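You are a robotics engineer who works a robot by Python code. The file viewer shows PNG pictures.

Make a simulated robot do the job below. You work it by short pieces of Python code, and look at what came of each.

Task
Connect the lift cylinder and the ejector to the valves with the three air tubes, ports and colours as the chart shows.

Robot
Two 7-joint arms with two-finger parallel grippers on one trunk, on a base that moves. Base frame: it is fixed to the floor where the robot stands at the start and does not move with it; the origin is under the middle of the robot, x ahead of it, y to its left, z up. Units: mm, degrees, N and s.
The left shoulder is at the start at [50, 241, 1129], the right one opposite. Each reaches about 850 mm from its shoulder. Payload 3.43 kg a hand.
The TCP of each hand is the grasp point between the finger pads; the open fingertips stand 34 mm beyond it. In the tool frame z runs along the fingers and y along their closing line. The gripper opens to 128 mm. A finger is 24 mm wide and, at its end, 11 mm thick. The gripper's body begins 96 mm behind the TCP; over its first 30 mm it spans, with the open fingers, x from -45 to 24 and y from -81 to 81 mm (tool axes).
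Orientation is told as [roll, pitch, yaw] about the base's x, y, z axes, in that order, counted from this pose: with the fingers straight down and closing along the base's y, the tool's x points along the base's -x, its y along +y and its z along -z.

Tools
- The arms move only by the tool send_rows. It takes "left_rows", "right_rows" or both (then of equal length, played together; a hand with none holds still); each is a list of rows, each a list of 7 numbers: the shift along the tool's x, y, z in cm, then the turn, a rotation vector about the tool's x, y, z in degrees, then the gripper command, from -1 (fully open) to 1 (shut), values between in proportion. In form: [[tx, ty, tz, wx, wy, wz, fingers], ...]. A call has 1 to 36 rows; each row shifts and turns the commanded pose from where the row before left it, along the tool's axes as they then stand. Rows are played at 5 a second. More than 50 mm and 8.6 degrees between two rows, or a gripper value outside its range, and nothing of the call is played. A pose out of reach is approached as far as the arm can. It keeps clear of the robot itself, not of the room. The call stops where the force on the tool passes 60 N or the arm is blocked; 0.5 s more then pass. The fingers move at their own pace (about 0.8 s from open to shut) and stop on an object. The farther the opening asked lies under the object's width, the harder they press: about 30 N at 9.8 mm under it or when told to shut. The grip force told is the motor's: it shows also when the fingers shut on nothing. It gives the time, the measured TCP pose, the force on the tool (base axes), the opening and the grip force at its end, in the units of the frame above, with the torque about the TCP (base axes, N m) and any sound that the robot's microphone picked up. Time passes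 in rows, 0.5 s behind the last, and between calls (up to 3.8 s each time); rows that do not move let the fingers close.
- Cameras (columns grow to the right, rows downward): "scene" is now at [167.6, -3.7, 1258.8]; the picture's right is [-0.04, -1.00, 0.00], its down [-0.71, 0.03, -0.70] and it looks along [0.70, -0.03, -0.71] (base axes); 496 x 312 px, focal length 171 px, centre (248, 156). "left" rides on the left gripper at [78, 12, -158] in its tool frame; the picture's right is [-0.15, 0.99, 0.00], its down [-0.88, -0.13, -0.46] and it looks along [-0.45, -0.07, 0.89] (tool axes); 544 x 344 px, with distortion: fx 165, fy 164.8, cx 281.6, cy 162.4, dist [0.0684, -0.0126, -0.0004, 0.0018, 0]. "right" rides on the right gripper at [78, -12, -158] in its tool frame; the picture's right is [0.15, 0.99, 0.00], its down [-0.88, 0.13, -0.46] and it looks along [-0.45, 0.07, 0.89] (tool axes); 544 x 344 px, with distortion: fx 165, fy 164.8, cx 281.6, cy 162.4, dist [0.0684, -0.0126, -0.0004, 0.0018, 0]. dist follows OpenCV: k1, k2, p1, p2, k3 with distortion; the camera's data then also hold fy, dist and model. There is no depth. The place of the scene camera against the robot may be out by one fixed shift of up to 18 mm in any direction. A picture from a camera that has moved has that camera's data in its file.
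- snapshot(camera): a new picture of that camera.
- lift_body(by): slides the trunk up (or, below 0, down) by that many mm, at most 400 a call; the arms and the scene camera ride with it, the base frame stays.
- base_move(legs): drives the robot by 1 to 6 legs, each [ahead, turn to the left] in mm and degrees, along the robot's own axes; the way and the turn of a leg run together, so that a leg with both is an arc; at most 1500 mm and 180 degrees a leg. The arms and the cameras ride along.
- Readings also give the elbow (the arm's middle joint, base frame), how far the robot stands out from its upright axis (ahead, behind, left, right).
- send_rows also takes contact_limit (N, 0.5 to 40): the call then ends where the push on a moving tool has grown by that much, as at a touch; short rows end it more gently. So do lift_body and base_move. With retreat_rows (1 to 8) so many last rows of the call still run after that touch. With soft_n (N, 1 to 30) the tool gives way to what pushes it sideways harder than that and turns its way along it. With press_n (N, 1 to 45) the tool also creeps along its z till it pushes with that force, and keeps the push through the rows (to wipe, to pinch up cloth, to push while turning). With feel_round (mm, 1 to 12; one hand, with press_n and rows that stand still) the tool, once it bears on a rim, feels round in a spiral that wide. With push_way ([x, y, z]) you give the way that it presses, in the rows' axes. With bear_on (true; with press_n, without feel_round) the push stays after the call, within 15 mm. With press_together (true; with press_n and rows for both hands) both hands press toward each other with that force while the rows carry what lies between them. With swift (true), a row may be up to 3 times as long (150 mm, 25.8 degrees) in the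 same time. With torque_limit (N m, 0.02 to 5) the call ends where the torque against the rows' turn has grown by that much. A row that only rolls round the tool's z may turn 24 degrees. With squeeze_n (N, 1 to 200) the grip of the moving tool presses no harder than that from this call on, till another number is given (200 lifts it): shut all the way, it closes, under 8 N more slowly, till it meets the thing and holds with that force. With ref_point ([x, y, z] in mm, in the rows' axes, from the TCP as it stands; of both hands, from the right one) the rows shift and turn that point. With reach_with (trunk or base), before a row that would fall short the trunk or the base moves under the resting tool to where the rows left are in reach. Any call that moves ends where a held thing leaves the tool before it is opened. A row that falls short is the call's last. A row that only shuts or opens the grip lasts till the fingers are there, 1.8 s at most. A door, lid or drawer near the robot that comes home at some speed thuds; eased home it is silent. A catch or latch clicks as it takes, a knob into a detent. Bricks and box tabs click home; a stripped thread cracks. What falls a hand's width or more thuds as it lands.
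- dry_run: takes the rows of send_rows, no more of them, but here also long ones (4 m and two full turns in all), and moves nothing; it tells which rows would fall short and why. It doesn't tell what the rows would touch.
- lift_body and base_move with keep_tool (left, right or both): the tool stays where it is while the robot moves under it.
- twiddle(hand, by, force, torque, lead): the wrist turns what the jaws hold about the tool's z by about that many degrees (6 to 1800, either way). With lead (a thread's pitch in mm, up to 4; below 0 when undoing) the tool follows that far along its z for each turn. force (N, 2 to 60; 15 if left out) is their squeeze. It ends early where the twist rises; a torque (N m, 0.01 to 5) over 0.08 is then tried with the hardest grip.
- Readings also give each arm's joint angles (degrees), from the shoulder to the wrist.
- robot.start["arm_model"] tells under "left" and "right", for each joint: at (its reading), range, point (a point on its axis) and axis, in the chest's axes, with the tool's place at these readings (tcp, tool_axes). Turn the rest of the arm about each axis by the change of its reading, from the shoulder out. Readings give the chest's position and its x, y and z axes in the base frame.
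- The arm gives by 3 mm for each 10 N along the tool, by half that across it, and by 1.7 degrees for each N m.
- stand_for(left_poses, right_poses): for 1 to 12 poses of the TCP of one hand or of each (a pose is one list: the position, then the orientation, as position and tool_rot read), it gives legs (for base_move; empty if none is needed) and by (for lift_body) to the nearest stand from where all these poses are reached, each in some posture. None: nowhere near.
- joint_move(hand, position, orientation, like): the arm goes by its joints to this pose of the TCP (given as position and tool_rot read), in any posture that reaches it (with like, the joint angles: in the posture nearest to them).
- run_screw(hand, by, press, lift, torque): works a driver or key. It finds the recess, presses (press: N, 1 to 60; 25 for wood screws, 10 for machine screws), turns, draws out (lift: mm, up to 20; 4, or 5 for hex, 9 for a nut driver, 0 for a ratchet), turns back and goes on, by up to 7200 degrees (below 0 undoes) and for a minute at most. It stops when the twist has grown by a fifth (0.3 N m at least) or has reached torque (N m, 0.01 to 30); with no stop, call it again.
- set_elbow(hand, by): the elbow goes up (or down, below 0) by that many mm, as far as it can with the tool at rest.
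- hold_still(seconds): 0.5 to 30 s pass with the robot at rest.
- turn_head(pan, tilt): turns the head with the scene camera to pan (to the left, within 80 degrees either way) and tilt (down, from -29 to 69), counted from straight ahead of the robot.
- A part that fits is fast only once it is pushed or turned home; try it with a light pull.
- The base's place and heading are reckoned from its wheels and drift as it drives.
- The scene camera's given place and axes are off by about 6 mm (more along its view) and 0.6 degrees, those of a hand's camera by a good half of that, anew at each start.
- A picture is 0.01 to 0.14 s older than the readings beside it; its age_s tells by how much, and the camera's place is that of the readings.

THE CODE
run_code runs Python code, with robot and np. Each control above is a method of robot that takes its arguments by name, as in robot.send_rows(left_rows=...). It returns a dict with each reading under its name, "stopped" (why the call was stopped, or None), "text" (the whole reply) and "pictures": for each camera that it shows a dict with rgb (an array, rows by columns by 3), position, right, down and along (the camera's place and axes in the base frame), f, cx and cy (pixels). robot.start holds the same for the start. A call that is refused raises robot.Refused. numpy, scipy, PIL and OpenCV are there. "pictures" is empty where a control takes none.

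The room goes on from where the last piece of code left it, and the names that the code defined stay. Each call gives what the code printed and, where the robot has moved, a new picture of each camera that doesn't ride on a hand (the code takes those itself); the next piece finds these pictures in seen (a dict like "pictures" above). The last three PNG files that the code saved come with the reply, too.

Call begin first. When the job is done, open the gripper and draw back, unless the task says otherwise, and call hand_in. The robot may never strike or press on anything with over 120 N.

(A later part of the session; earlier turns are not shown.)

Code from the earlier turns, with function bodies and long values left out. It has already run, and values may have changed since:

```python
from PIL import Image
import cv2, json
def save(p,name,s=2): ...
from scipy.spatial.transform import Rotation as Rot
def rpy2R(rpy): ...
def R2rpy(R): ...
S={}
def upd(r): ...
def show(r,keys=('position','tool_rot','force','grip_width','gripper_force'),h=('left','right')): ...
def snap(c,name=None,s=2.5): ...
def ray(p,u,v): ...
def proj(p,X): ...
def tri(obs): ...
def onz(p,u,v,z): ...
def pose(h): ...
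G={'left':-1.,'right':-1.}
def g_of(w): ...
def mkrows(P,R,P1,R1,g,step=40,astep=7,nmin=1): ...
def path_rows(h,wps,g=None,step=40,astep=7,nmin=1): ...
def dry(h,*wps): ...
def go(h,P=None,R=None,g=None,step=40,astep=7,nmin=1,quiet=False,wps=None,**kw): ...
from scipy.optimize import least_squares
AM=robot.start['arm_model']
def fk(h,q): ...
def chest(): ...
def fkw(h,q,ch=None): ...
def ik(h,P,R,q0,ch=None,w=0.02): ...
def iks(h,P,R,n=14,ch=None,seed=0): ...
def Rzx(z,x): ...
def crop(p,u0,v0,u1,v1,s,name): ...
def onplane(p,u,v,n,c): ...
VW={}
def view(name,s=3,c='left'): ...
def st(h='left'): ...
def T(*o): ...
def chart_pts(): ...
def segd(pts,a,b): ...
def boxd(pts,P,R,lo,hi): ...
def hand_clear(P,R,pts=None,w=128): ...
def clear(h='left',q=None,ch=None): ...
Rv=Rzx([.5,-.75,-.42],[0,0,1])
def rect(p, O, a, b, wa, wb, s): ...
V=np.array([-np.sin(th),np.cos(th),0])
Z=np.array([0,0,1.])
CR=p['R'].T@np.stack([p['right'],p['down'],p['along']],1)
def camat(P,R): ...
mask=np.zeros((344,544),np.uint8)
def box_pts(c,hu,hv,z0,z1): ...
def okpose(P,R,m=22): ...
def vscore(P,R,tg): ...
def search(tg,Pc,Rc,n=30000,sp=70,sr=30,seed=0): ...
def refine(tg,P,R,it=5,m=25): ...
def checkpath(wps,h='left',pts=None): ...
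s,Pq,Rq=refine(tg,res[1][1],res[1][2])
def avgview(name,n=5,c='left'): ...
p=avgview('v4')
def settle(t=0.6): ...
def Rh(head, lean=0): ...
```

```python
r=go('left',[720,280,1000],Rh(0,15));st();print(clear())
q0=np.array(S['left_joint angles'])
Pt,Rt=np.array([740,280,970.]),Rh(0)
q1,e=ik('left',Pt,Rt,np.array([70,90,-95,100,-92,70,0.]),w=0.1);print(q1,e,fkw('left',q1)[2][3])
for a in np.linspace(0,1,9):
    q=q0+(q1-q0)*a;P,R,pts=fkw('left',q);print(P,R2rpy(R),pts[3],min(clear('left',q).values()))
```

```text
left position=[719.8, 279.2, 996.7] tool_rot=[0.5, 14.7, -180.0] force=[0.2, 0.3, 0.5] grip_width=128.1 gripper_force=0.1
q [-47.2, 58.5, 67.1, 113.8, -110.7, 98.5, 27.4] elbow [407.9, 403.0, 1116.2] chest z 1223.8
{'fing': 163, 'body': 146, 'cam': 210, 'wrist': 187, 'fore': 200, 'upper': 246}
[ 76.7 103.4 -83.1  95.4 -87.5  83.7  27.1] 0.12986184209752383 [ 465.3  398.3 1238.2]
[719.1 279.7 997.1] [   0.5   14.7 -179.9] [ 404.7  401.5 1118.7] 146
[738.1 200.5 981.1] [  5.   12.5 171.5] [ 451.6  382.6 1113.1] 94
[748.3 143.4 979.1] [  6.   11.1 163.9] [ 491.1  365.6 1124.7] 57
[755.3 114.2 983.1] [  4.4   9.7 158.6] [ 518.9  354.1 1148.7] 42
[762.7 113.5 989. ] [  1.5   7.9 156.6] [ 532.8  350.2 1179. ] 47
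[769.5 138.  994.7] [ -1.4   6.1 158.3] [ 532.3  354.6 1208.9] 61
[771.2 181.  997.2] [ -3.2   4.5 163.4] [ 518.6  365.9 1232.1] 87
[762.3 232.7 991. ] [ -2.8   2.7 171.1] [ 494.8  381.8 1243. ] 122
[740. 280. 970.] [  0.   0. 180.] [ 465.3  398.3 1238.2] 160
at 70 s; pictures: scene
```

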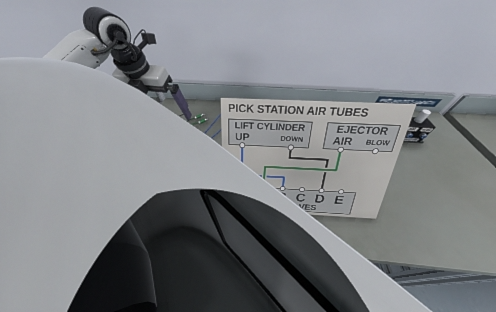

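```python
def ikfix(h,P,R,q0,j,val,ch=None):
    rg=np.array(AM[h]['range']);lo=rg[:,0]+1;hi=rg[:,1]-1;q0=np.clip(q0,lo+.1,hi-.1)
    def f(q):
        p,r,_=fkw(h,q,ch);return np.r_[p-P,np.degrees(Rot.from_matrix(R.T@r).as_rotvec())*3,(q[j]-val)*2,(q-q0)*.01]
    s=least_squares(f,q0,bounds=(lo,hi),max_nfev=100);return s.x,np.linalg.norm(s.fun[:7])
Pt=np.array([740,280,980.])
r=go('left',Pt,Rt);st()
q=np.array(S['left_joint angles']);seq=[]
for j1 in(-45,-30,-10,10,30,50,70,85,95,100,105):
    q,e=ikfix('left',Pt,Rt,q,0,j1);seq.append(q);print(q,round(e,1),fkw('left',q)[2][3])
```

```text
left position=[740.7, 280.2, 980.2] tool_rot=[0.1, -0.2, 179.9] force=[-0.2, 0.0, -0.7] grip_width=128.1 gripper_force=0.0
q [-46.4, 73.1, 57.6, 95.3, -100.8, 100.9, 25.9] elbow [466.3, 391.1, 1165.4] chest z 1223.8
[ -45.    72.6   56.6   95.6 -101.4  101.2   26. ] 0.0 [ 466.   391.6 1161.7]
[ -30.    68.8   48.3   95.6 -107.4  107.4   24.3] 0.0 [ 469.6  381.2 1131.9]
[ -14.4   64.2   40.5   93.7 -115.4  114.    21. ] 11.7 [ 481.8  360.8 1100.4]
[  -1.4   70.4   23.3   83.6 -112.3  114.    21. ] 39.5 [ 513.6  350.6 1126.5]
[ 30.  110.2 -50.1  95.6 -73.5  70.7  24.6] 0.0 [ 472.9  381.4 1310. ]
[ 50.  106.  -62.2  95.6 -80.7  78.1  26.4] 0.0 [ 467.6  393.2 1274.6]
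[ 70.  104.  -76.3  95.6 -85.8  83.7  27.1] 0.0 [ 465.1  398.  1247.2]
[ 85.  103.5 -87.6  95.6 -89.1  87.4  27.2] 0.0 [ 464.3  399.4 1229.1]
[ 95.  103.5 -95.1  95.6 -91.2  89.8  27.2] 0.0 [ 464.   399.5 1217.2]
[100.  103.7 -98.9  95.6 -92.3  91.1  27.2] 0.0 [ 464.   399.3 1211.2]
[ 105.   103.9 -102.6   95.6  -93.4   92.3   27.1] 0.0 [ 464.   399.  1205.1]
at 71 s; pictures: scene
```

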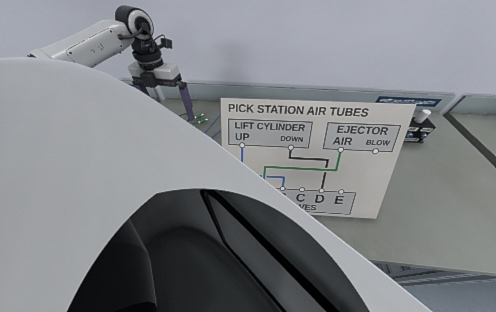

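```python
qs=np.array([-46.,90,40,100,-93,90,20]);qs,e=ikfix('left',np.array([770,228,980.]),Rt,qs,1,90);print(qs,e)
def f(x):
    q=np.r_[-46,90,x[:5]];P,R,_=fkw('left',q);return np.r_[P-[x[5],228,980],np.degrees(Rot.from_matrix(Rt.T@R).as_rotvec())*3]
s=least_squares(f,np.r_[qs[2:],770]);qa=np.r_[-46,90,s.x[:5]];Pt=np.array([s.x[5],228,980]);print(qa,Pt,s.cost)
r=go('left',Pt,Rt);st()
q0=np.array(S['left_joint angles'])
def simj(q0,q1):
    P0=fkw('left',q0)[0];print('dev',max(np.linalg.norm(fkw('left',q0+(q1-q0)*a)[0]-P0) for a in np.linspace(0,1,11)).round(),'clear',min(min(clear('left',q0+(q1-q0)*a).values()) for a in np.linspace(0,1,11)))
qb=qa.copy();qb[0]+=130;qb[2]-=130
simj(q0,qa);simj(qa,qb);simj(q0,qb)
```

```text
[-65.   86.9  65.   90.6 -91.2  91.2  32.8] 7.660228225223379
[-46.   90.   44.7  85.  -89.9  88.6  30.1] [795.5 228.  980. ] 9.341173100992586e-22
left position=[796.0, 228.0, 981.8] tool_rot=[-0.6, 0.0, 179.9] force=[0.8, 0.1, -0.3] grip_width=128.1 gripper_force=0.0
q [-46.4, 90.5, 45.0, 84.9, -90.0, 88.9, 30.2] elbow [528.8, 361.6, 1224.9] chest z 1223.8
dev 2.0 clear 154
dev 0.0 clear 154
dev 3.0 clear 154
at 72 s; pictures: scene
```

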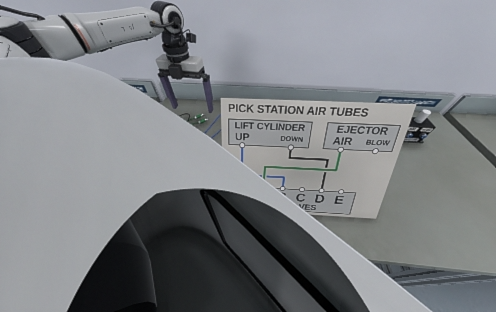

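```python
qb=qa.copy();qb[0]=95;qb[2]=qa[2]-141
r=upd(robot.joint_move(hand='left',position=[float(x) for x in Pt],orientation=[0,0,180],like=[float(x) for x in qb]));show(r,h='left');st()
cal=[([790,230,930],Rh(0)),([740,200,930],Rh(-50)),([720,230,950],Rh(0,20)),([760,200,950],Rh(70)),([730,210,930],Rh(140))]
checkpath(cal);dry('left',*cal)
```

```text
left position=[796.3, 228.7, 979.8] tool_rot=[0.0, 0.1, 179.9] force=[0.3, -0.4, -0.5] grip_width=128.1 gripper_force=0.2
q [-46.4, 90.1, 44.9, 84.8, -89.8, 88.5, 29.9] elbow [523.0, 361.8, 1220.4] chest z 1223.8
{'fing': 131, 'body': 86, 'cam': 144, 'wrist': 120, 'fore': 120, 'upper': 208, 'dev_fing': 160, 'dev_body': 175, 'dev_cam': 179, 'dev_wrist': 227, 'elbowz': 1060, 'ikok': -4} [  -8.3   56.4   29.   102.2 -120.7  112.   169. ]
every row is in reach
at 77 s; pictures: scene
```

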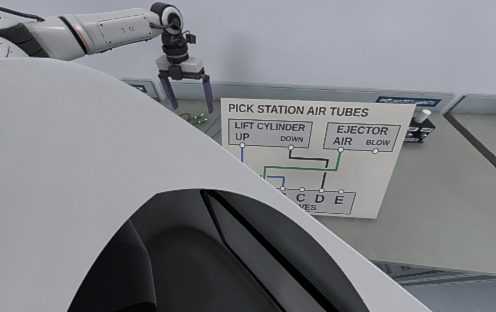

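```python
print(r['text'][:300],r['text'][-400:]);print(qb)
Pt2=np.array([790,170,980.])
q2,e=ikfix('left',Pt2,Rt,qb,0,100);print(q2,e,fkw('left',q2)[2][3])
simj(np.array(S['left_joint angles']),q2)
```

```text
t: 77.2
left_position: [796.3, 228.7, 979.8]
left_tool_rot: [0.0, 0.1, 179.9]
left_force: [0.3, -0.4, -0.5]
left_ft_torque: [0.03, 0.02, 0.02]
left_grip_width: 128.1
left_gripper_force: 0.2
left_joint angles: [-46.4, 90.1, 44.9, 84.8, -89.8, 88.5, 29.9]
left_elbow: [523.0, 361.8, 1220.4]
right_posit ht_gripper_force: 0.1
right_joint angles: [141.3, 87.5, -113.7, 138.4, -67.1, 106.0, -35.9]
right_elbow: [-100.2, -542.7, 1245.1]
trunk travel left (down, up): [-395.0, 6.0]
robot x, y, heading: [152.6, -52.8, -34.9]
stands out: [460.0, 280.0, 671.0, 613.0]
chest position: [151.2, -49.6, 1223.8]
chest axes: [[0.8181, -0.575, 0.0], [0.575, 0.8181, 0.0], [0.0, 0.0, 1.0]]
head pan, tilt: [45.0, 50.1]
[ 95.   90.  -96.3  85.  -89.9  88.6  30.1]
[ 100.    85.2 -102.2   89.4  -89.1   87.8   39.2] 0.0007892644497953775 [ 544.9  343.9 1227.5]
dev 59.0 clear 123
at 77 s; pictures: none, as the robot has not moved
```

```python
def jm(h,P,R,like):
    R=R2rpy(R) if np.ndim(R)==2 else R
    r=upd(robot.joint_move(hand=h,position=[float(x) for x in P],orientation=[float(x) for x in R],like=[float(x) for x in like]));show(r,h=h);st(h);return r
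r=jm('left',Pt2,Rt,q2)
```

```text
left position=[790.1, 170.6, 979.8] tool_rot=[0.3, -0.2, 179.7] force=[-0.1, -0.5, 0.3] grip_width=128.1 gripper_force=0.1
q [-66.9, 95.2, 65.6, 88.9, -87.6, 88.7, 38.6] elbow [545.2, 341.4, 1221.4] chest z 1211.5
at 82 s; pictures: scene
```

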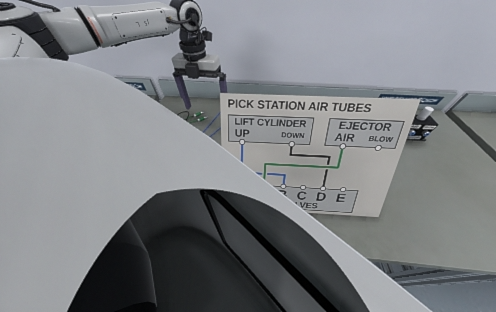

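```python
r=go('left',[796,235,940],Rt,step=20);st()
upd(robot.set_elbow(hand='left',by=1140-S['left_elbow'][2]));st()
r=go('left',[810,190,940],Rt,step=15);st()
r=go('left',[815,140,940],Rt,step=15);st();print(clear())
```

```text
left position=[795.6, 234.9, 939.9] tool_rot=[-0.2, -0.1, -179.8] force=[0.2, 0.0, 0.3] grip_width=128.1 gripper_force=0.1
q [-67.6, 90.2, 59.3, 83.7, -89.2, 81.9, 29.2] elbow [527.5, 359.1, 1216.2] chest z 1221.8
q [1.7, 74.5, 8.0, 83.9, -107.0, 98.1, 27.2] elbow [521.6, 352.3, 1142.6] chest z 1220.3
left position=[811.1, 191.6, 941.1] tool_rot=[-0.1, 0.6, -179.9] force=[0.3, 0.6, 1.0] grip_width=128.1 gripper_force=0.1
q [20.7, 69.7, -7.0, 82.2, -111.6, 101.1, 30.3] elbow [545.1, 325.5, 1125.8] chest z 1220.5
left position=[815.0, 139.5, 941.9] tool_rot=[0.2, 0.0, 179.8] force=[0.5, -0.8, -0.1] grip_width=128.1 gripper_force=0.0
q [32.9, 64.8, -17.6, 81.9, -113.7, 103.4, 34.9] elbow [566.5, 292.6, 1114.4] chest z 1220.4
{'fing': 162, 'body': 145, 'cam': 225, 'wrist': 158, 'fore': 122, 'upper': 164}
at 88 s; pictures: scene
```

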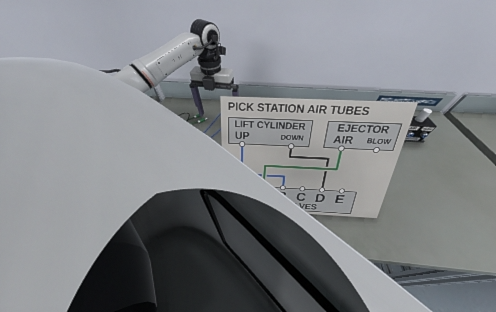

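```python
upd(robot.set_elbow(hand='left',by=130));st()
for i,(P,R) in enumerate([([800,170,940],Rh(0)),([770,170,940],Rh(-50)),([760,200,935],Rh(0,15)),([760,190,950],Rh(60))]):
    r=go('left',P,R);settle();st();avgview(f'c{i}',3)
save(VW['c1'],'c1.png',3);save(VW['c3'],'c3.png',3)
```

```text
q [104.9, 76.2, -118.0, 81.6, -84.2, 76.9, 38.7] elbow [576.6, 308.4, 1241.0] chest z 1227.1
left position=[800.4, 168.7, 939.0] tool_rot=[0.0, 0.1, -179.8] force=[-0.4, -0.9, 0.0] grip_width=128.1 gripper_force=0.1
q [105.6, 82.1, -117.4, 85.4, -87.0, 78.4, 37.9] elbow [557.0, 335.8, 1233.3] chest z 1227.2
left position=[768.4, 169.7, 939.2] tool_rot=[0.0, 0.2, 130.0] force=[-0.6, -0.2, 0.2] grip_width=128.1 gripper_force=0.0
q [103.5, 87.6, -113.5, 94.3, -90.2, 79.8, -8.0] elbow [534.4, 355.5, 1229.4] chest z 1227.2
left position=[761.3, 200.8, 933.9] tool_rot=[0.0, 14.6, 179.9] force=[-0.3, -1.0, -0.8] grip_width=128.1 gripper_force=0.0
q [104.1, 101.6, -113.2, 109.8, -106.5, 71.8, 46.5] elbow [475.0, 397.2, 1202.9] chest z 1223.1
left position=[760.7, 190.2, 950.0] tool_rot=[0.2, -0.2, -119.7] force=[0.1, -1.2, 0.2] grip_width=128.1 gripper_force=0.0
q [101.7, 91.6, -108.3, 96.0, -90.9, 83.3, 99.7] elbow [516.8, 365.5, 1218.2] chest z 1223.1
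at 100 s; pictures: scene, c1.png, c3.png
```

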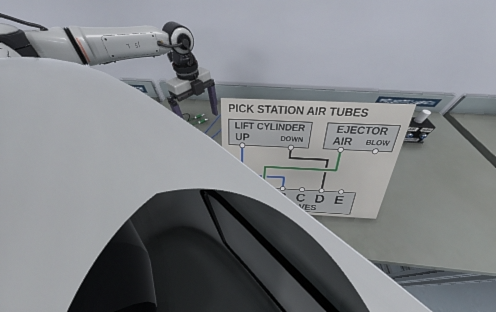

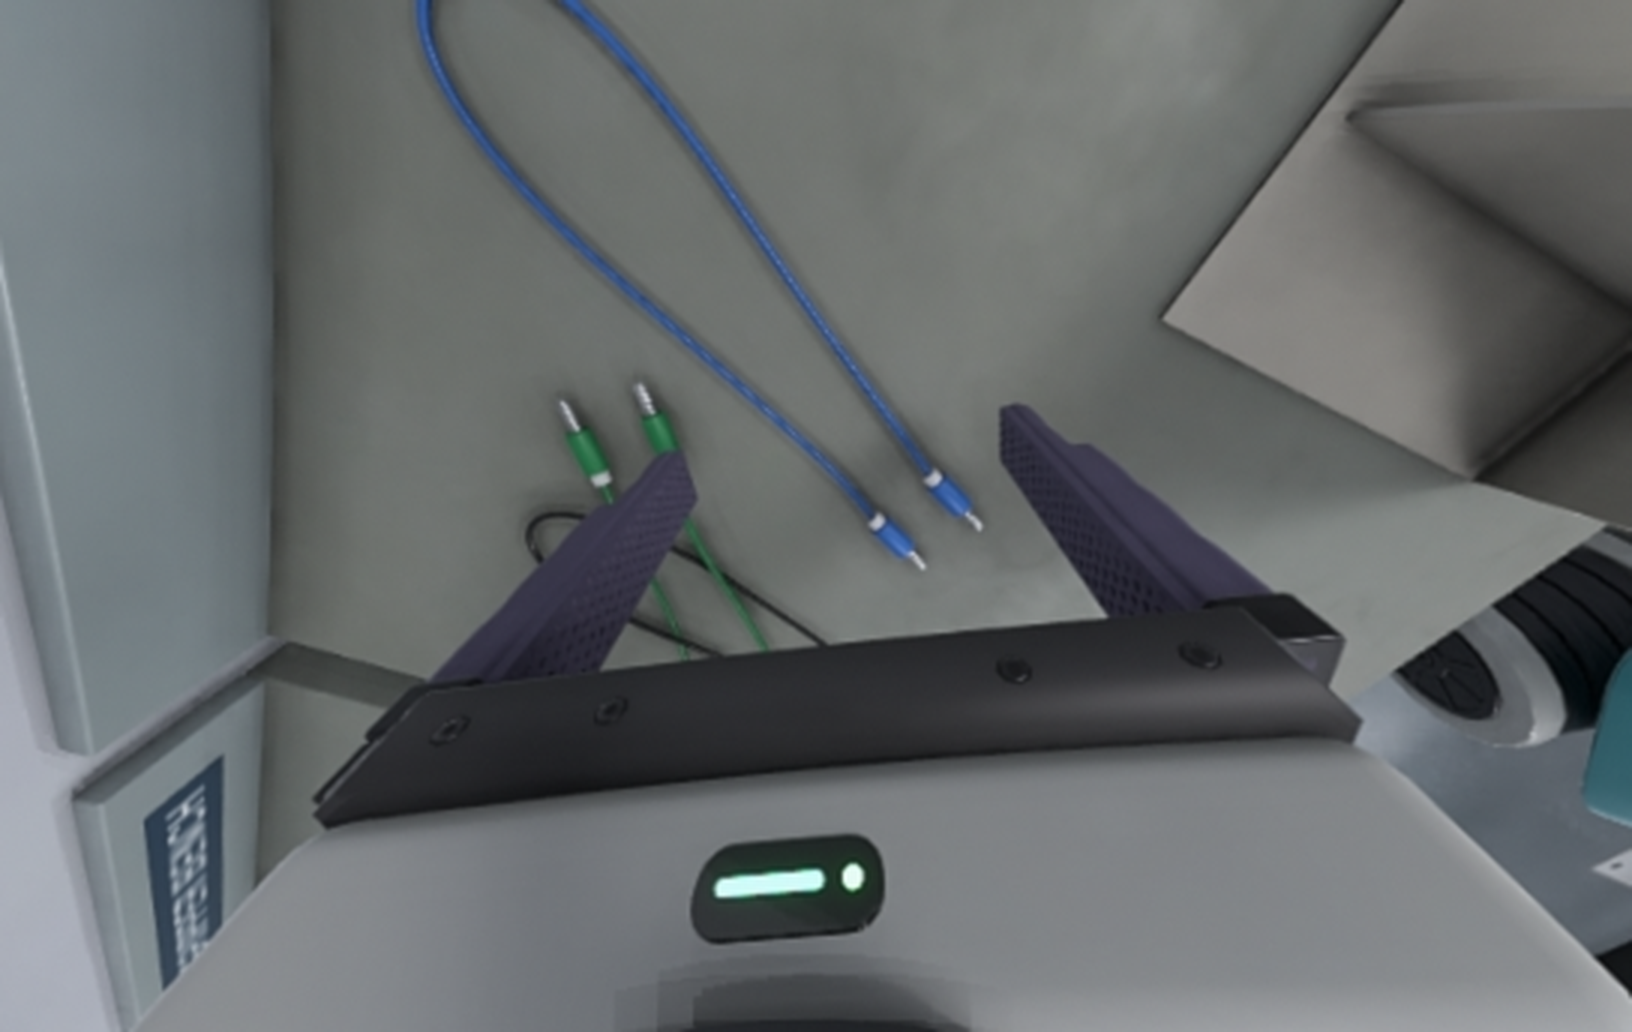

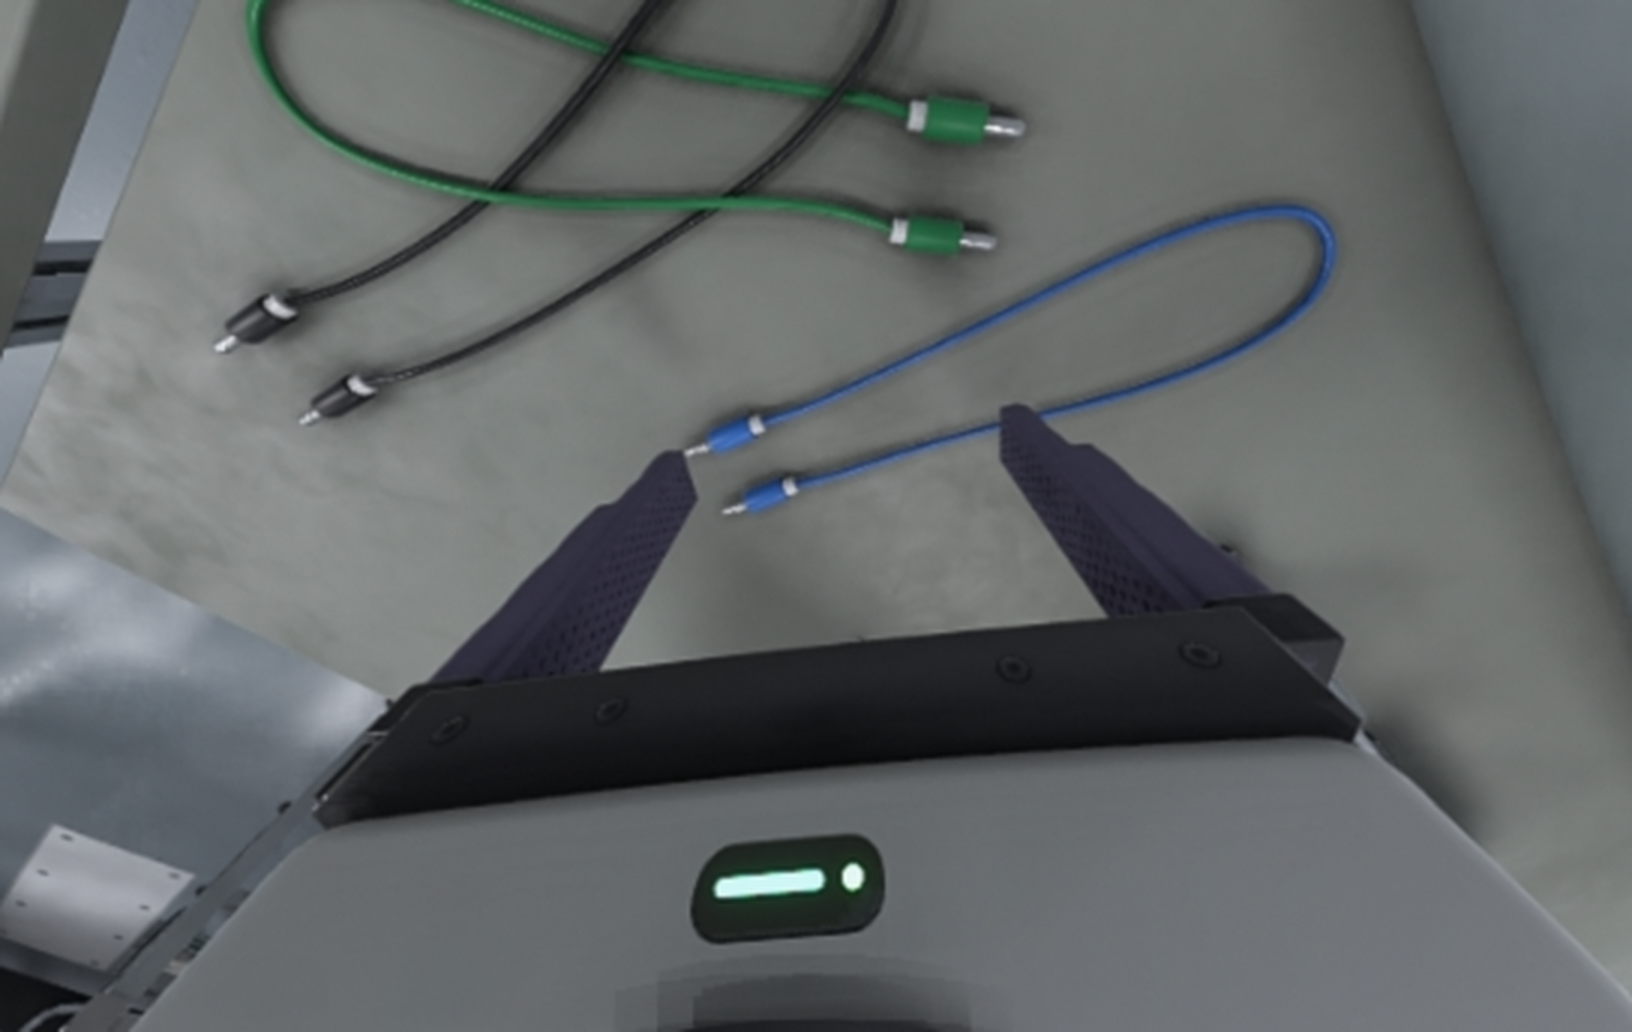

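```python
seq=[([780,220,945],Rh(-20)),([790,210,940],Rh(-100)),([760,230,940],Rh(-150)),([700,200,935],Rh(164))]
checkpath(seq)
for i,(P,R) in enumerate(seq):
    r=go('left',P,R);settle();st();avgview(f'c{i+4}',3)
save(VW['c7'],'c1.png',3)
```

```text
{'fing': 111, 'body': 83, 'cam': 110, 'wrist': 115, 'fore': 118, 'upper': 221, 'dev_fing': 143, 'dev_body': 169, 'dev_cam': 192, 'dev_wrist': 232, 'elbowz': 1209, 'ikok': 0} [ 100.2  101.7 -108.2  110.2  -94.8   83.  -151.7]
left position=[779.0, 220.4, 945.1] tool_rot=[-0.1, -0.2, 159.7] force=[0.4, -0.1, 0.3] grip_width=128.1 gripper_force=0.1
q [95.9, 91.4, -103.5, 89.3, -90.1, 82.7, 12.9] elbow [516.4, 363.6, 1220.5] chest z 1223.1
left position=[790.8, 209.9, 941.1] tool_rot=[-0.1, -0.2, 79.8] force=[0.5, -0.8, -0.1] grip_width=128.1 gripper_force=0.0
q [90.6, 88.5, -99.1, 86.9, -89.8, 81.5, -66.5] elbow [530.4, 356.3, 1218.8] chest z 1223.1
left position=[759.5, 229.5, 939.7] tool_rot=[-0.3, -0.2, 30.2] force=[0.3, -0.2, -0.4] grip_width=128.1 gripper_force=0.1
q [87.4, 95.4, -96.4, 94.1, -90.4, 80.9, -115.9] elbow [502.4, 376.3, 1221.8] chest z 1223.1
left position=[700.0, 199.8, 936.0] tool_rot=[-0.1, 0.0, -16.5] force=[-0.7, 0.1, 0.3] grip_width=128.1 gripper_force=0.1
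q [83.5, 100.7, -94.4, 109.9, -92.5, 79.7, -151.8] elbow [477.3, 390.9, 1226.3] chest z 1223.1
at 112 s; pictures: scene, c1.png
```

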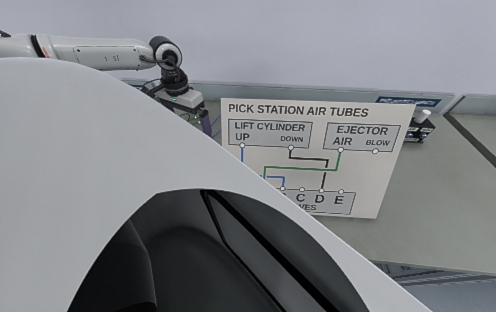

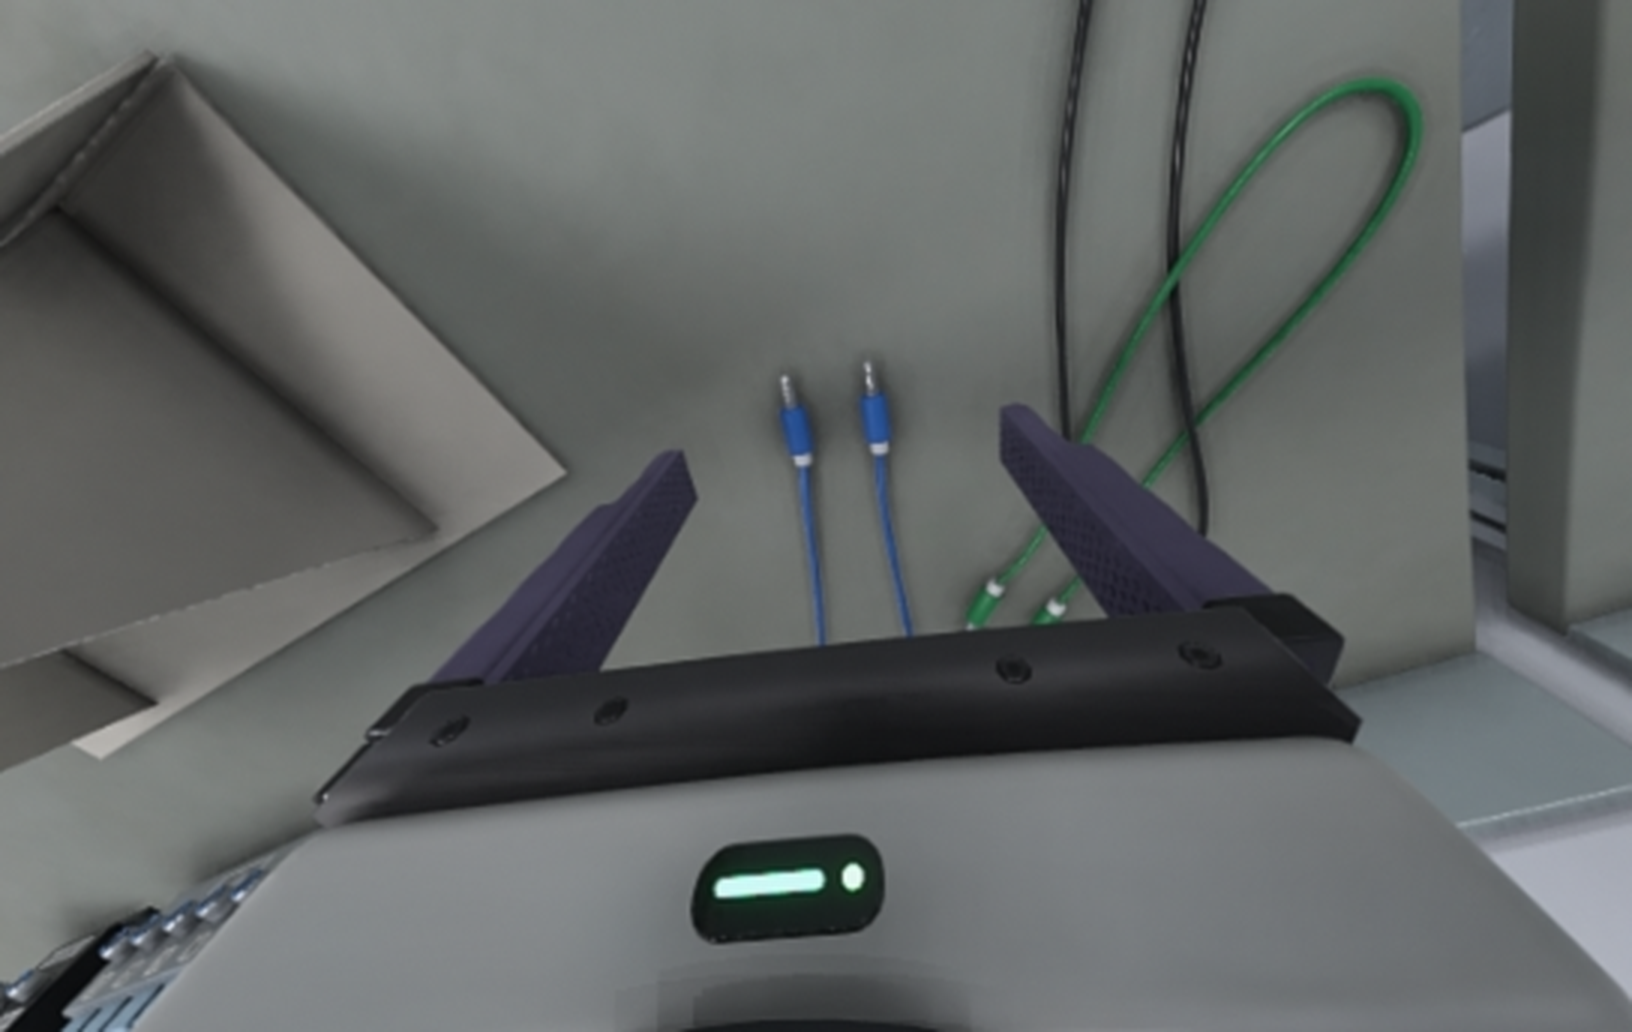

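```python
from scipy import ndimage as ndi
def chroma(rgb,col):
    f=rgb.astype(float)+8;s=f.sum(2)
    if col=='blue': return (f[...,2]-f[...,0])/s
    if col=='green': return (f[...,1]-.5*f[...,0]-.5*f[...,2])/s
def sleeve_c(p,X,col,dbg=None):
    uv=proj(p,X)[0];d=np.linalg.norm(X-p['position']);s=6
    if (X-p['position'])@p['along']<0 or not(14<uv[0]<530 and 14<uv[1]<330): return None
    if ndi.binary_dilation(mask,iterations=4)[int(uv[1]),int(uv[0])]: return None
    u0,v0=int(uv[0])-14,int(uv[1])-14
    c=cv2.resize(chroma(p['rgb'][v0:v0+29,u0:u0+29],col),None,fx=s,fy=s,interpolation=cv2.INTER_CUBIC)
    cc=c[9*s:20*s,9*s:20*s];hi=np.percentile(cc,92);lo=np.median(c);m=(c>(hi+lo)/2).astype(np.uint8)
    kk=int(8*165/d*s)|1;m=cv2.morphologyEx(m,cv2.MORPH_OPEN,cv2.getStructuringElement(cv2.MORPH_ELLIPSE,(kk,kk)))
    l,n=ndi.label(m)
    if n==0:return None
    cs=np.array(ndi.center_of_mass(m,l,range(1,n+1)))[:,::-1];cs=(cs+.5)/s-.5+[u0,v0]
    i=np.argmin(np.linalg.norm(cs-uv,axis=1));return cs[i]
LM={'b1':(np.array([691,177,856.]),'blue'),'b2':(np.array([702,216,856.]),'blue'),'g1':(np.array([835,233,856.]),'green'),'g2':(np.array([864,260,856.]),'green')}
obs=[]
for n in ['v1','v2','v8']+[f'c{i}' for i in range(8)]:
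    for l,(X,col) in LM.items():
        c=sleeve_c(VW[n],X,col)
        if c is not None: obs.append((n,l,c))
def camc(p,x):
    q={k:p[k] for k in p};Rc=np.stack([p['right'],p['down'],p['along']],1)
    Rn=Rc@Rot.from_rotvec(np.radians(x[3:6])).as_matrix()
    q['position']=p['position']+Rc@(CR.T@x[:3]);q['right'],q['down'],q['along']=Rn.T;return q
def ba(obs,X0,sig=(3,3,3,.4,.4,.4),wp=.3):
    names=list(X0)
    def f(x):
        r=[]
        for n,l,c in obs:
            i=names.index(l);r+=list(proj(camc(VW[n],x),x[6+3*i:9+3*i])[0]-c)
        return np.r_[r,x[:6]/np.array(sig)*wp]
    x0=np.r_[np.zeros(6),np.concatenate([X0[n] for n in names])]
    s=least_squares(f,x0,loss='soft_l1',f_scale=.5);res=s.fun[:-6].reshape(-1,2)
    return s.x[:6],{n:s.x[6+3*i:9+3*i] for i,n in enumerate(names)},res
xc,L,res=ba(obs,{k:v[0] for k,v in LM.items()})
print(xc.round(2).tolist(),L,np.sqrt((res**2).mean()))
for o,r_ in zip(obs,res): print(o[0],o[1],r_.round(2).tolist(),end='; ')
```

```text
[1.22, 1.97, 2.83, 0.27, 0.02, -0.28] {'b1': array([695.8, 177.9, 858.4]), 'b2': array([706.4, 215.9, 858.9]), 'g1': array([841.2, 227.7, 859. ]), 'g2': array([869.2, 255.7, 857.8])} 0.3218348862042089
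v1 b1 [-0.29, -0.06]; v1 b2 [-0.18, -0.04]; v1 g1 [-0.11, 0.07]; v1 g2 [0.05, 0.26]; v2 b1 [0.16, -0.02]; v2 b2 [0.27, 0.05]; v2 g1 [0.12, -0.11]; v2 g2 [0.02, 0.19]; v8 b1 [0.27, -0.1]; v8 b2 [0.24, -0.14]; v8 g1 [0.27, -0.02]; v8 g2 [0.42, 0.19]; c0 b1 [-0.46, -0.19]; c0 b2 [-0.44, -0.12]; c0 g1 [-0.12, 0.17]; c0 g2 [-0.17, 0.02]; c1 b1 [-0.72, 0.02]; c1 b2 [-0.61, 0.19]; c1 g2 [-0.36, 0.02]; c2 b1 [0.62, 0.05]; c2 b2 [0.5, -0.1]; c2 g1 [0.54, -0.56]; c2 g2 [0.4, -0.34]; c3 b1 [0.13, 0.43]; c3 b2 [0.19, 0.35]; c3 g1 [0.1, 0.37]; c3 g2 [0.21, 0.15]; c4 b1 [-0.32, 0.04]; c4 b2 [-0.32, 0.14]; c4 g1 [-0.31, 0.01]; c4 g2 [-0.44, 0.1]; c5 b1 [0.19, 0.39]; c5 b2 [-0.03, 0.56]; c5 g1 [0.01, 0.43]; c5 g2 [0.22, 0.32]; c6 b1 [-0.64, -0.12]; c6 b2 [-0.42, -0.77]; c6 g1 [0.02, -0.37]; c6 g2 [0.05, -0.57]; c7 b1 [0.04, -0.61]; c7 b2 [0.16, -0.35]; c7 g1 [0.69, -0.43];
at 112 s; pictures: none, as the robot has not moved
```

```python
def grip(h,w=None,g=None,**kw):
    G[h]=g_of(w) if g is None else g
    r=upd(robot.send_rows(**{h+'_rows':[[0,0,0,0,0,0,G[h]]]*2},**kw));show(r,h=h);return r
def shift(h,d,step=10,**kw):
    P,R=pose(h);d=R.T@np.array(d,float);n=int(max(1,np.ceil(np.linalg.norm(d)/step)))
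    r=upd(robot.send_rows(**{h+'_rows':[[*map(float,d/n/10),0,0,0,G[h]]]*n},**kw));return r
grip('left',w=32)
r=go('left',[630,200,897],Rh(164),step=20);settle()
r=shift('left',[0,0,-20],step=1,contact_limit=3);show(r,h='left');r=settle();show(r,h='left')
```

```text
left position=[700.1, 199.9, 935.9] tool_rot=[0.0, 0.2, -16.2] force=[0.6, -0.3, -0.8] grip_width=32.2 gripper_force=0.2
left position=[630.1, 198.6, 894.2] tool_rot=[0.1, 0.1, -15.7] force=[-0.5, 0.5, 0.3] grip_width=32.2 gripper_force=0.0
left position=[630.7, 199.0, 884.2] tool_rot=[0.1, 0.1, -15.8] force=[1.0, 0.7, 1.4] grip_width=32.2 gripper_force=0.2
STOPPED stopped in row 15 (left hand): the force on the tool changed by as much as was asked; the commanded pose now lies on the row's line, as far along as the tool got
left position=[630.5, 199.1, 884.2] tool_rot=[0.1, 0.0, -15.7] force=[0.8, -0.1, -0.2] grip_width=32.2 gripper_force=0.0
at 120 s; pictures: scene
```

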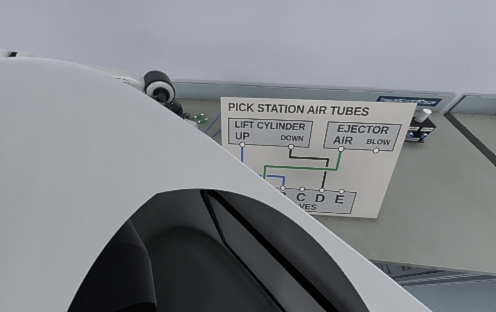

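```python
def gop(P,R,h='left',tol=0.6,it=2,**kw):
    R=rpy2R(R) if np.ndim(R)==1 else R
    r=go(h,P,R,quiet=True,**kw)
    if r['stopped']: return r
    settle(.8)
    for i in range(it):
        P0,R0_=pose(h)
        if np.linalg.norm(P0-P)<tol and np.degrees(Rot.from_matrix(R0_.T@R).magnitude())<.45: break
        r=go(h,P,R,quiet=True,**{k:v for k,v in kw.items() if k=='contact_limit'});settle(.8)
        if r['stopped']: break
    show(S,h=h);return r
ZT=850.2
go('left',[630,199,915],Rh(164))
def hv(a): return np.array([np.cos(np.radians(a)),np.sin(np.radians(a)),0])
def gridimg(im,s,wa,wb,step=5):
    im=im.copy()
    for a in range(-int(wa)//step*step,int(wa)+1,step):
        x=int(round((a+wa)*s));cv2.line(im,(x,0),(x,14 if a%10==0 else 7),(255,255,0),1)
        if a%10==0:cv2.putText(im,str(a),(x-10,28),0,.4,(255,255,0),1)
    for b in range(-int(wb)//step*step,int(wb)+1,step):
        y=int(round((wb-b)*s));cv2.line(im,(0,y),(14 if b%10==0 else 7,y),(255,255,0),1)
        if b%10==0:cv2.putText(im,str(b),(16,y+4),0,.4,(255,255,0),1)
    return im
def topv(p,O,head,wa=45,wb=14,s=14,cross=True):
    im=gridimg(rect(camc(p,xc),O,hv(head),hv(head+90),wa,wb,s),s,wa,wb)
    if cross:
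        im[int(wb*s),::6]=(255,0,0);im[::6,int(wa*s)]=(255,0,0)
    return im
Image.fromarray(np.vstack([topv(VW['c7'],L['b1'],164),topv(VW['c3'],L['g1'],-46),topv(VW['c3'],L['g2'],-46)])).save('c1.png')
```

```text
left position=[630.5, 200.0, 914.5] tool_rot=[-0.4, -0.2, -16.1] force=[-0.2, -0.3, 0.2] grip_width=32.2 gripper_force=0.0
at 120 s; pictures: scene, c1.png
```

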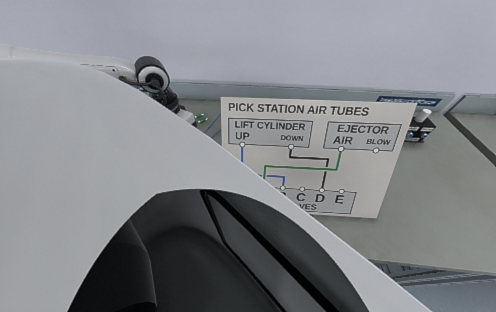

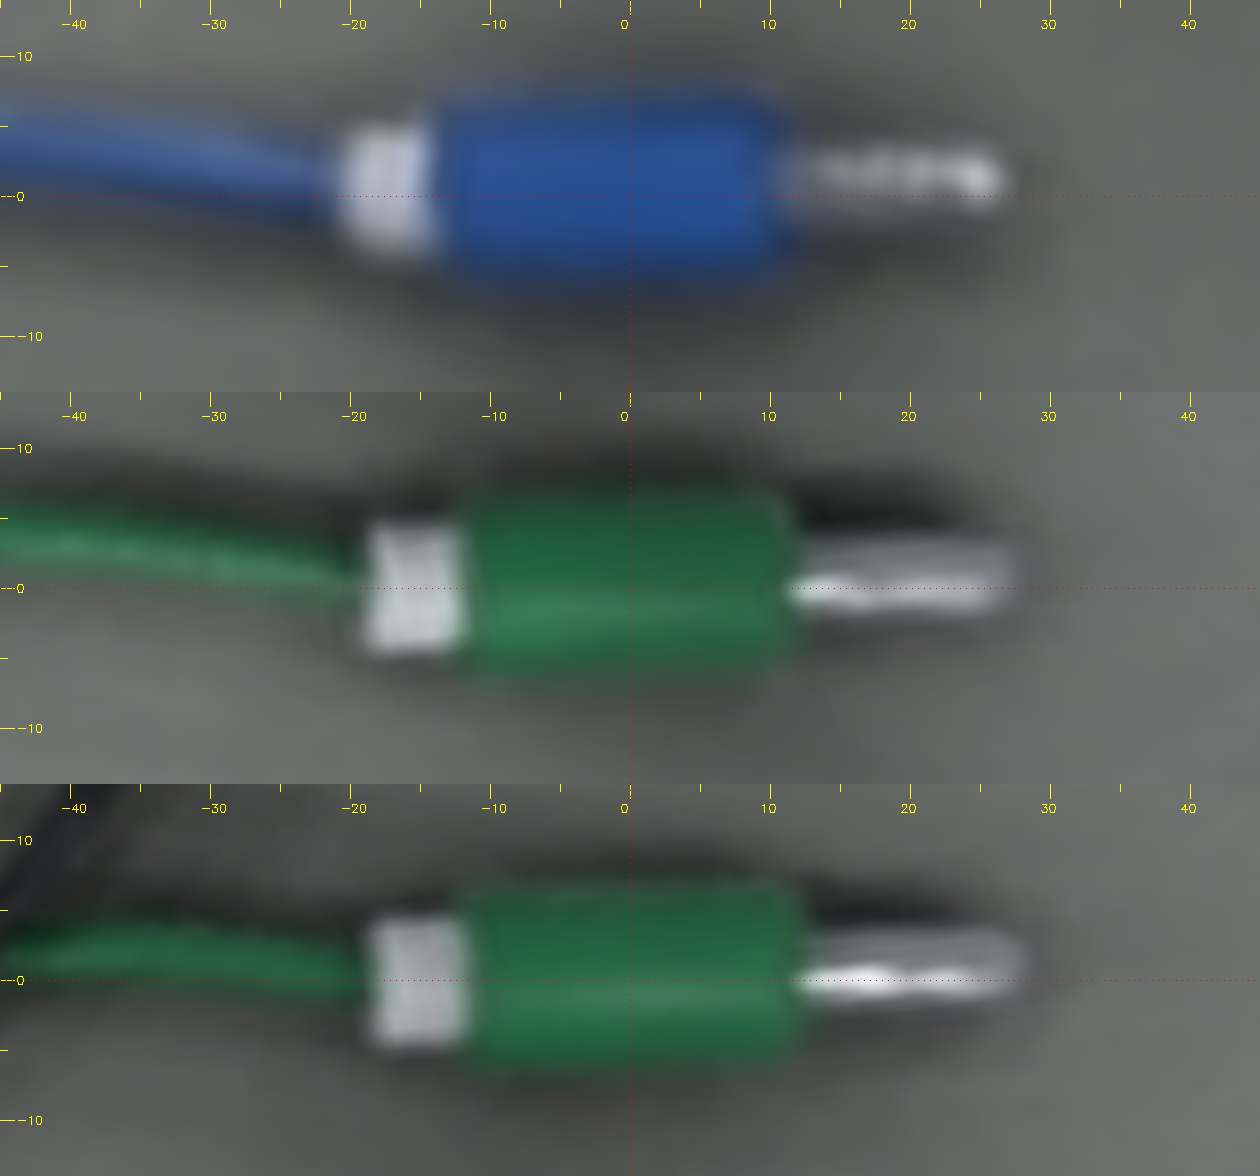

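```python
def ba2(obs,X0,zfix,sig=(3,3,3,.4,.4,.4),wp=.3):
    names=list(X0)
    def f(x):
        r=[]
        for n,l,c in obs:
            i=names.index(l);r+=list(proj(camc(VW[n],x),x[6+3*i:9+3*i])[0]-c)
        return np.r_[r,x[:6]/np.array(sig)*wp,[(x[8+3*names.index(l)]-z)*1.0 for l,z in zfix.items()]]
    x0=np.r_[np.zeros(6),np.concatenate([X0[n] for n in names])]
    s=least_squares(f,x0,loss='soft_l1',f_scale=.5);res=s.fun[:2*len(obs)].reshape(-1,2)
    return s.x[:6],{n:s.x[6+3*i:9+3*i] for i,n in enumerate(names)},res
xc,L,res=ba2(obs,L,{k:856.7 for k in L});print(xc.round(2).tolist(),L,np.sqrt((res**2).mean()))
def frontv(p,O,wa=16,wb=16,s=11):
    im=gridimg(rect(camc(p,xc),O,-V,Z,wa,wb,s),s,wa,wb);im[int(wb*s),::6]=(255,0,0);im[::6,int(wa*s)]=(255,0,0);return im
def TC(*o): return tri([(camc(VW[n],xc),u/3,v/3) for n,u,v in o])
PU,e=TC(('v4',994,557),('v6',1091,373),('v8',1212,303),('v2',1336,249),('v3',905,451));print(PU,e)
PD,e=TC(('v4',946,414),('v6',1034,292),('v8',1407,208),('v2',1563,192),('v3',964,338));print(PD,e)
Image.fromarray(np.vstack([np.hstack([frontv(VW[n],O) for n in('v4','v5','v6','v7')]) for O in(PU,PD)])).save('c1.png')
```

```text
[2.15, 2.0, 4.5, 0.07, 0.04, -0.25] {'b1': array([695.8, 177.9, 856.8]), 'b2': array([706.3, 216. , 856.9]), 'g1': array([841.5, 227.7, 856.9]), 'g2': array([869.3, 255.6, 856.7])} 0.33876384081221184
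[798.5 -58.  901. ] [1.2, 1.6, 0.8, 1.6, 0.9]
[ 807.3 -167.   900.2] [0.7, 0.6, 1.2, 0.3, 1.3]
at 120 s; pictures: c1.png
```

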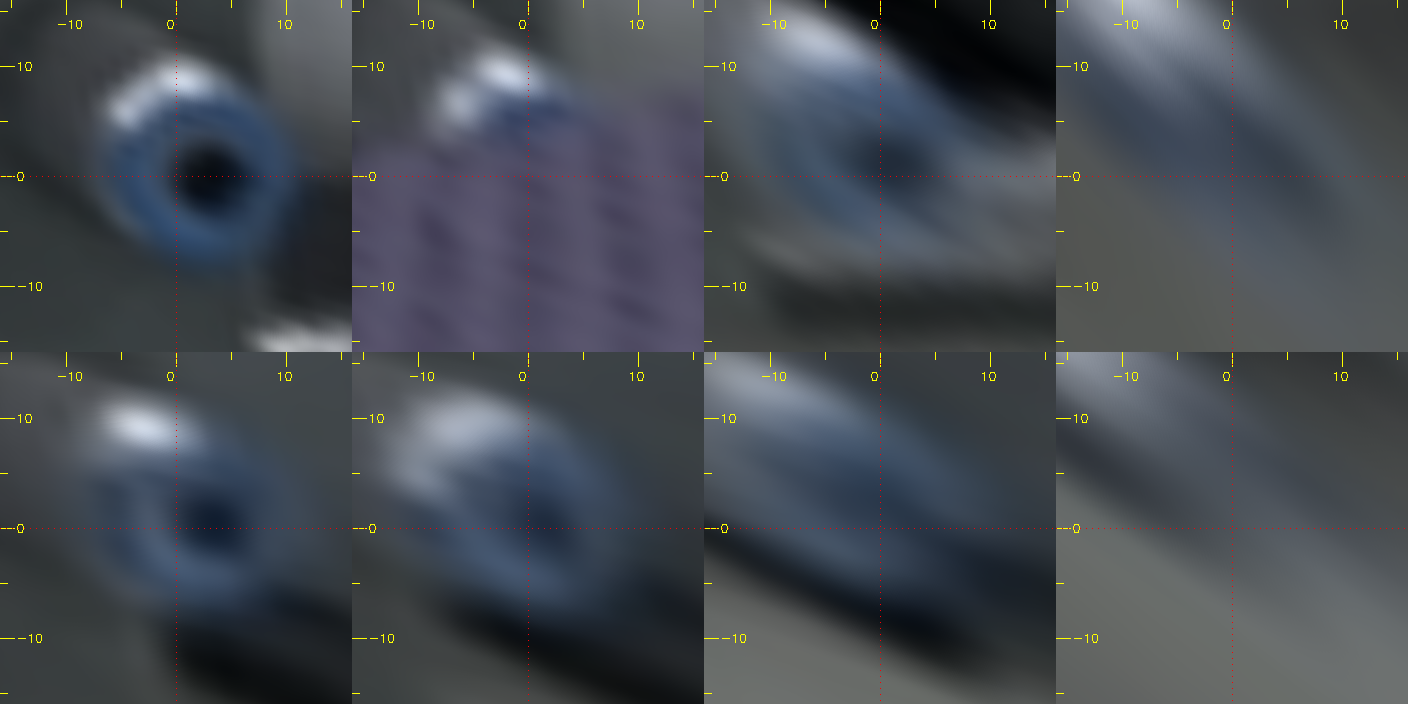

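```python
hd=165.;C=L['b1'].copy()
grip('left',w=28)
Pg=C-hv(hd)*3;Pg[2]=885.4
gop(Pg+[0,0,22],Rh(hd));st()
p=avgview('t',3)
def zoom(p,name,X=None,r=45,s=10):
    u,v=(281,150) if X is None else proj(camc(p,xc),X)[0].astype(int)
    crop(p,u-r,v-r,u+r,v+r,s,name)
Image.fromarray(topv(p,C,hd,wb=25)).save('c1.png');zoom(p,'c2.png')
```

```text
left position=[629.8, 200.3, 914.5] tool_rot=[0.1, 0.0, -16.3] force=[-0.3, 0.1, -0.6] grip_width=28.6 gripper_force=0.1
left position=[698.8, 177.1, 907.5] tool_rot=[-0.1, 0.1, -15.3] force=[-0.7, -0.6, -1.0] grip_width=28.6 gripper_force=0.0
q [78.4, 97.1, -94.1, 110.6, -94.3, 74.8, -146.1] elbow [496.3, 383.0, 1222.7] chest z 1221.3
at 126 s; pictures: scene, c1.png, c2.png
```

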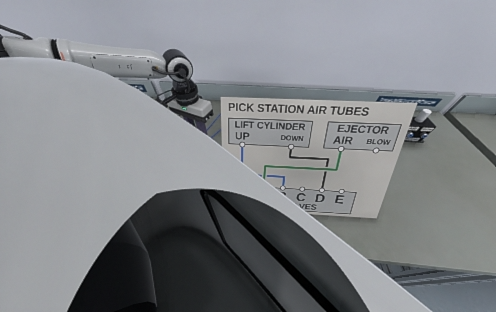

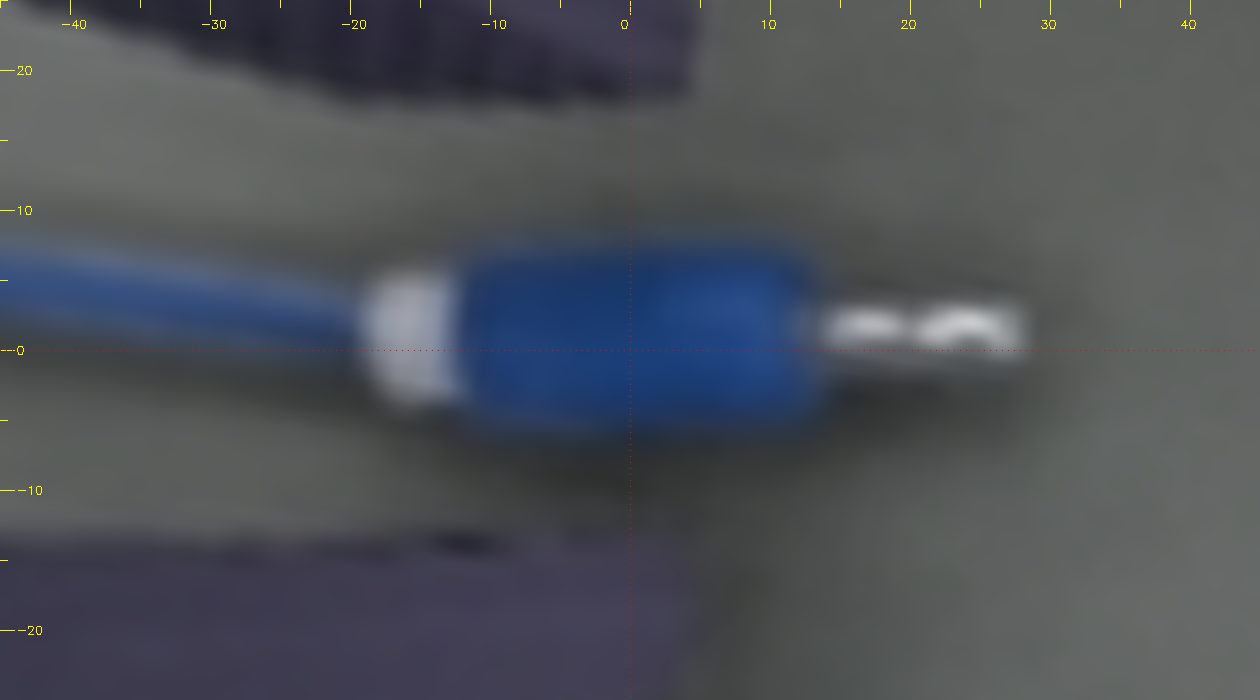

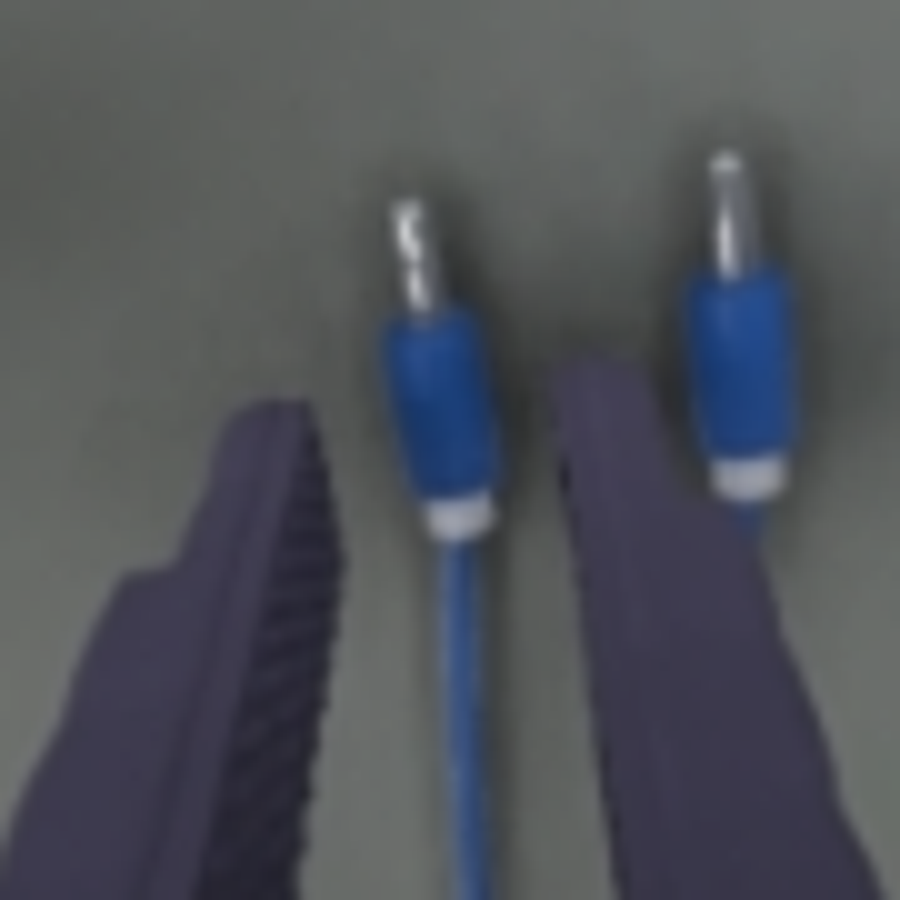

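```python
Pg=C-hv(hd)*2.5+hv(hd+90)*.8;Pg[2]=885.4
gop(Pg+[0,0,5],Rh(hd),step=6)
gop(Pg,Rh(hd),step=2,contact_limit=4)
avgview('pre',3)
grip('left',g=1.);settle();show(S,h='left')
p0=avgview('held0',3)
r=shift('left',[0,0,40],step=8);settle();show(S,h='left')
p1=avgview('held1',3)
def inhand(p,zt=28.7,wa=45,wb=14,s=14):
    O=p['P']+p['R']@[0,0,zt];im=gridimg(rect(camc(p,xc),O,p['R'][:,0],-p['R'][:,1],wa,wb,s),s,wa,wb);im[int(wb*s),::6]=(255,0,0);im[::6,int(wa*s)]=(255,0,0);return im
Image.fromarray(np.vstack([inhand(VW[n]) for n in('pre','held0','held1')])).save('c1.png')
```

```text
left position=[697.5, 176.7, 891.5] tool_rot=[0.0, 0.0, -14.7] force=[0.4, 0.7, 0.0] grip_width=28.6 gripper_force=0.1
left position=[698.0, 176.8, 885.2] tool_rot=[0.1, 0.1, -14.6] force=[0.4, 0.5, -0.1] grip_width=28.6 gripper_force=0.1
left position=[698.0, 176.8, 885.2] tool_rot=[0.1, 0.1, -14.6] force=[-0.3, -0.6, 0.0] grip_width=11.7 gripper_force=30.5
left position=[698.1, 176.8, 885.2] tool_rot=[0.1, 0.1, -14.6] force=[0.2, 0.7, -0.7] grip_width=11.7 gripper_force=29.7
left position=[697.3, 177.1, 925.9] tool_rot=[0.0, 0.0, -14.7] force=[-0.2, 1.4, -0.1] grip_width=11.7 gripper_force=30.4
at 138 s; pictures: scene, c1.png
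```

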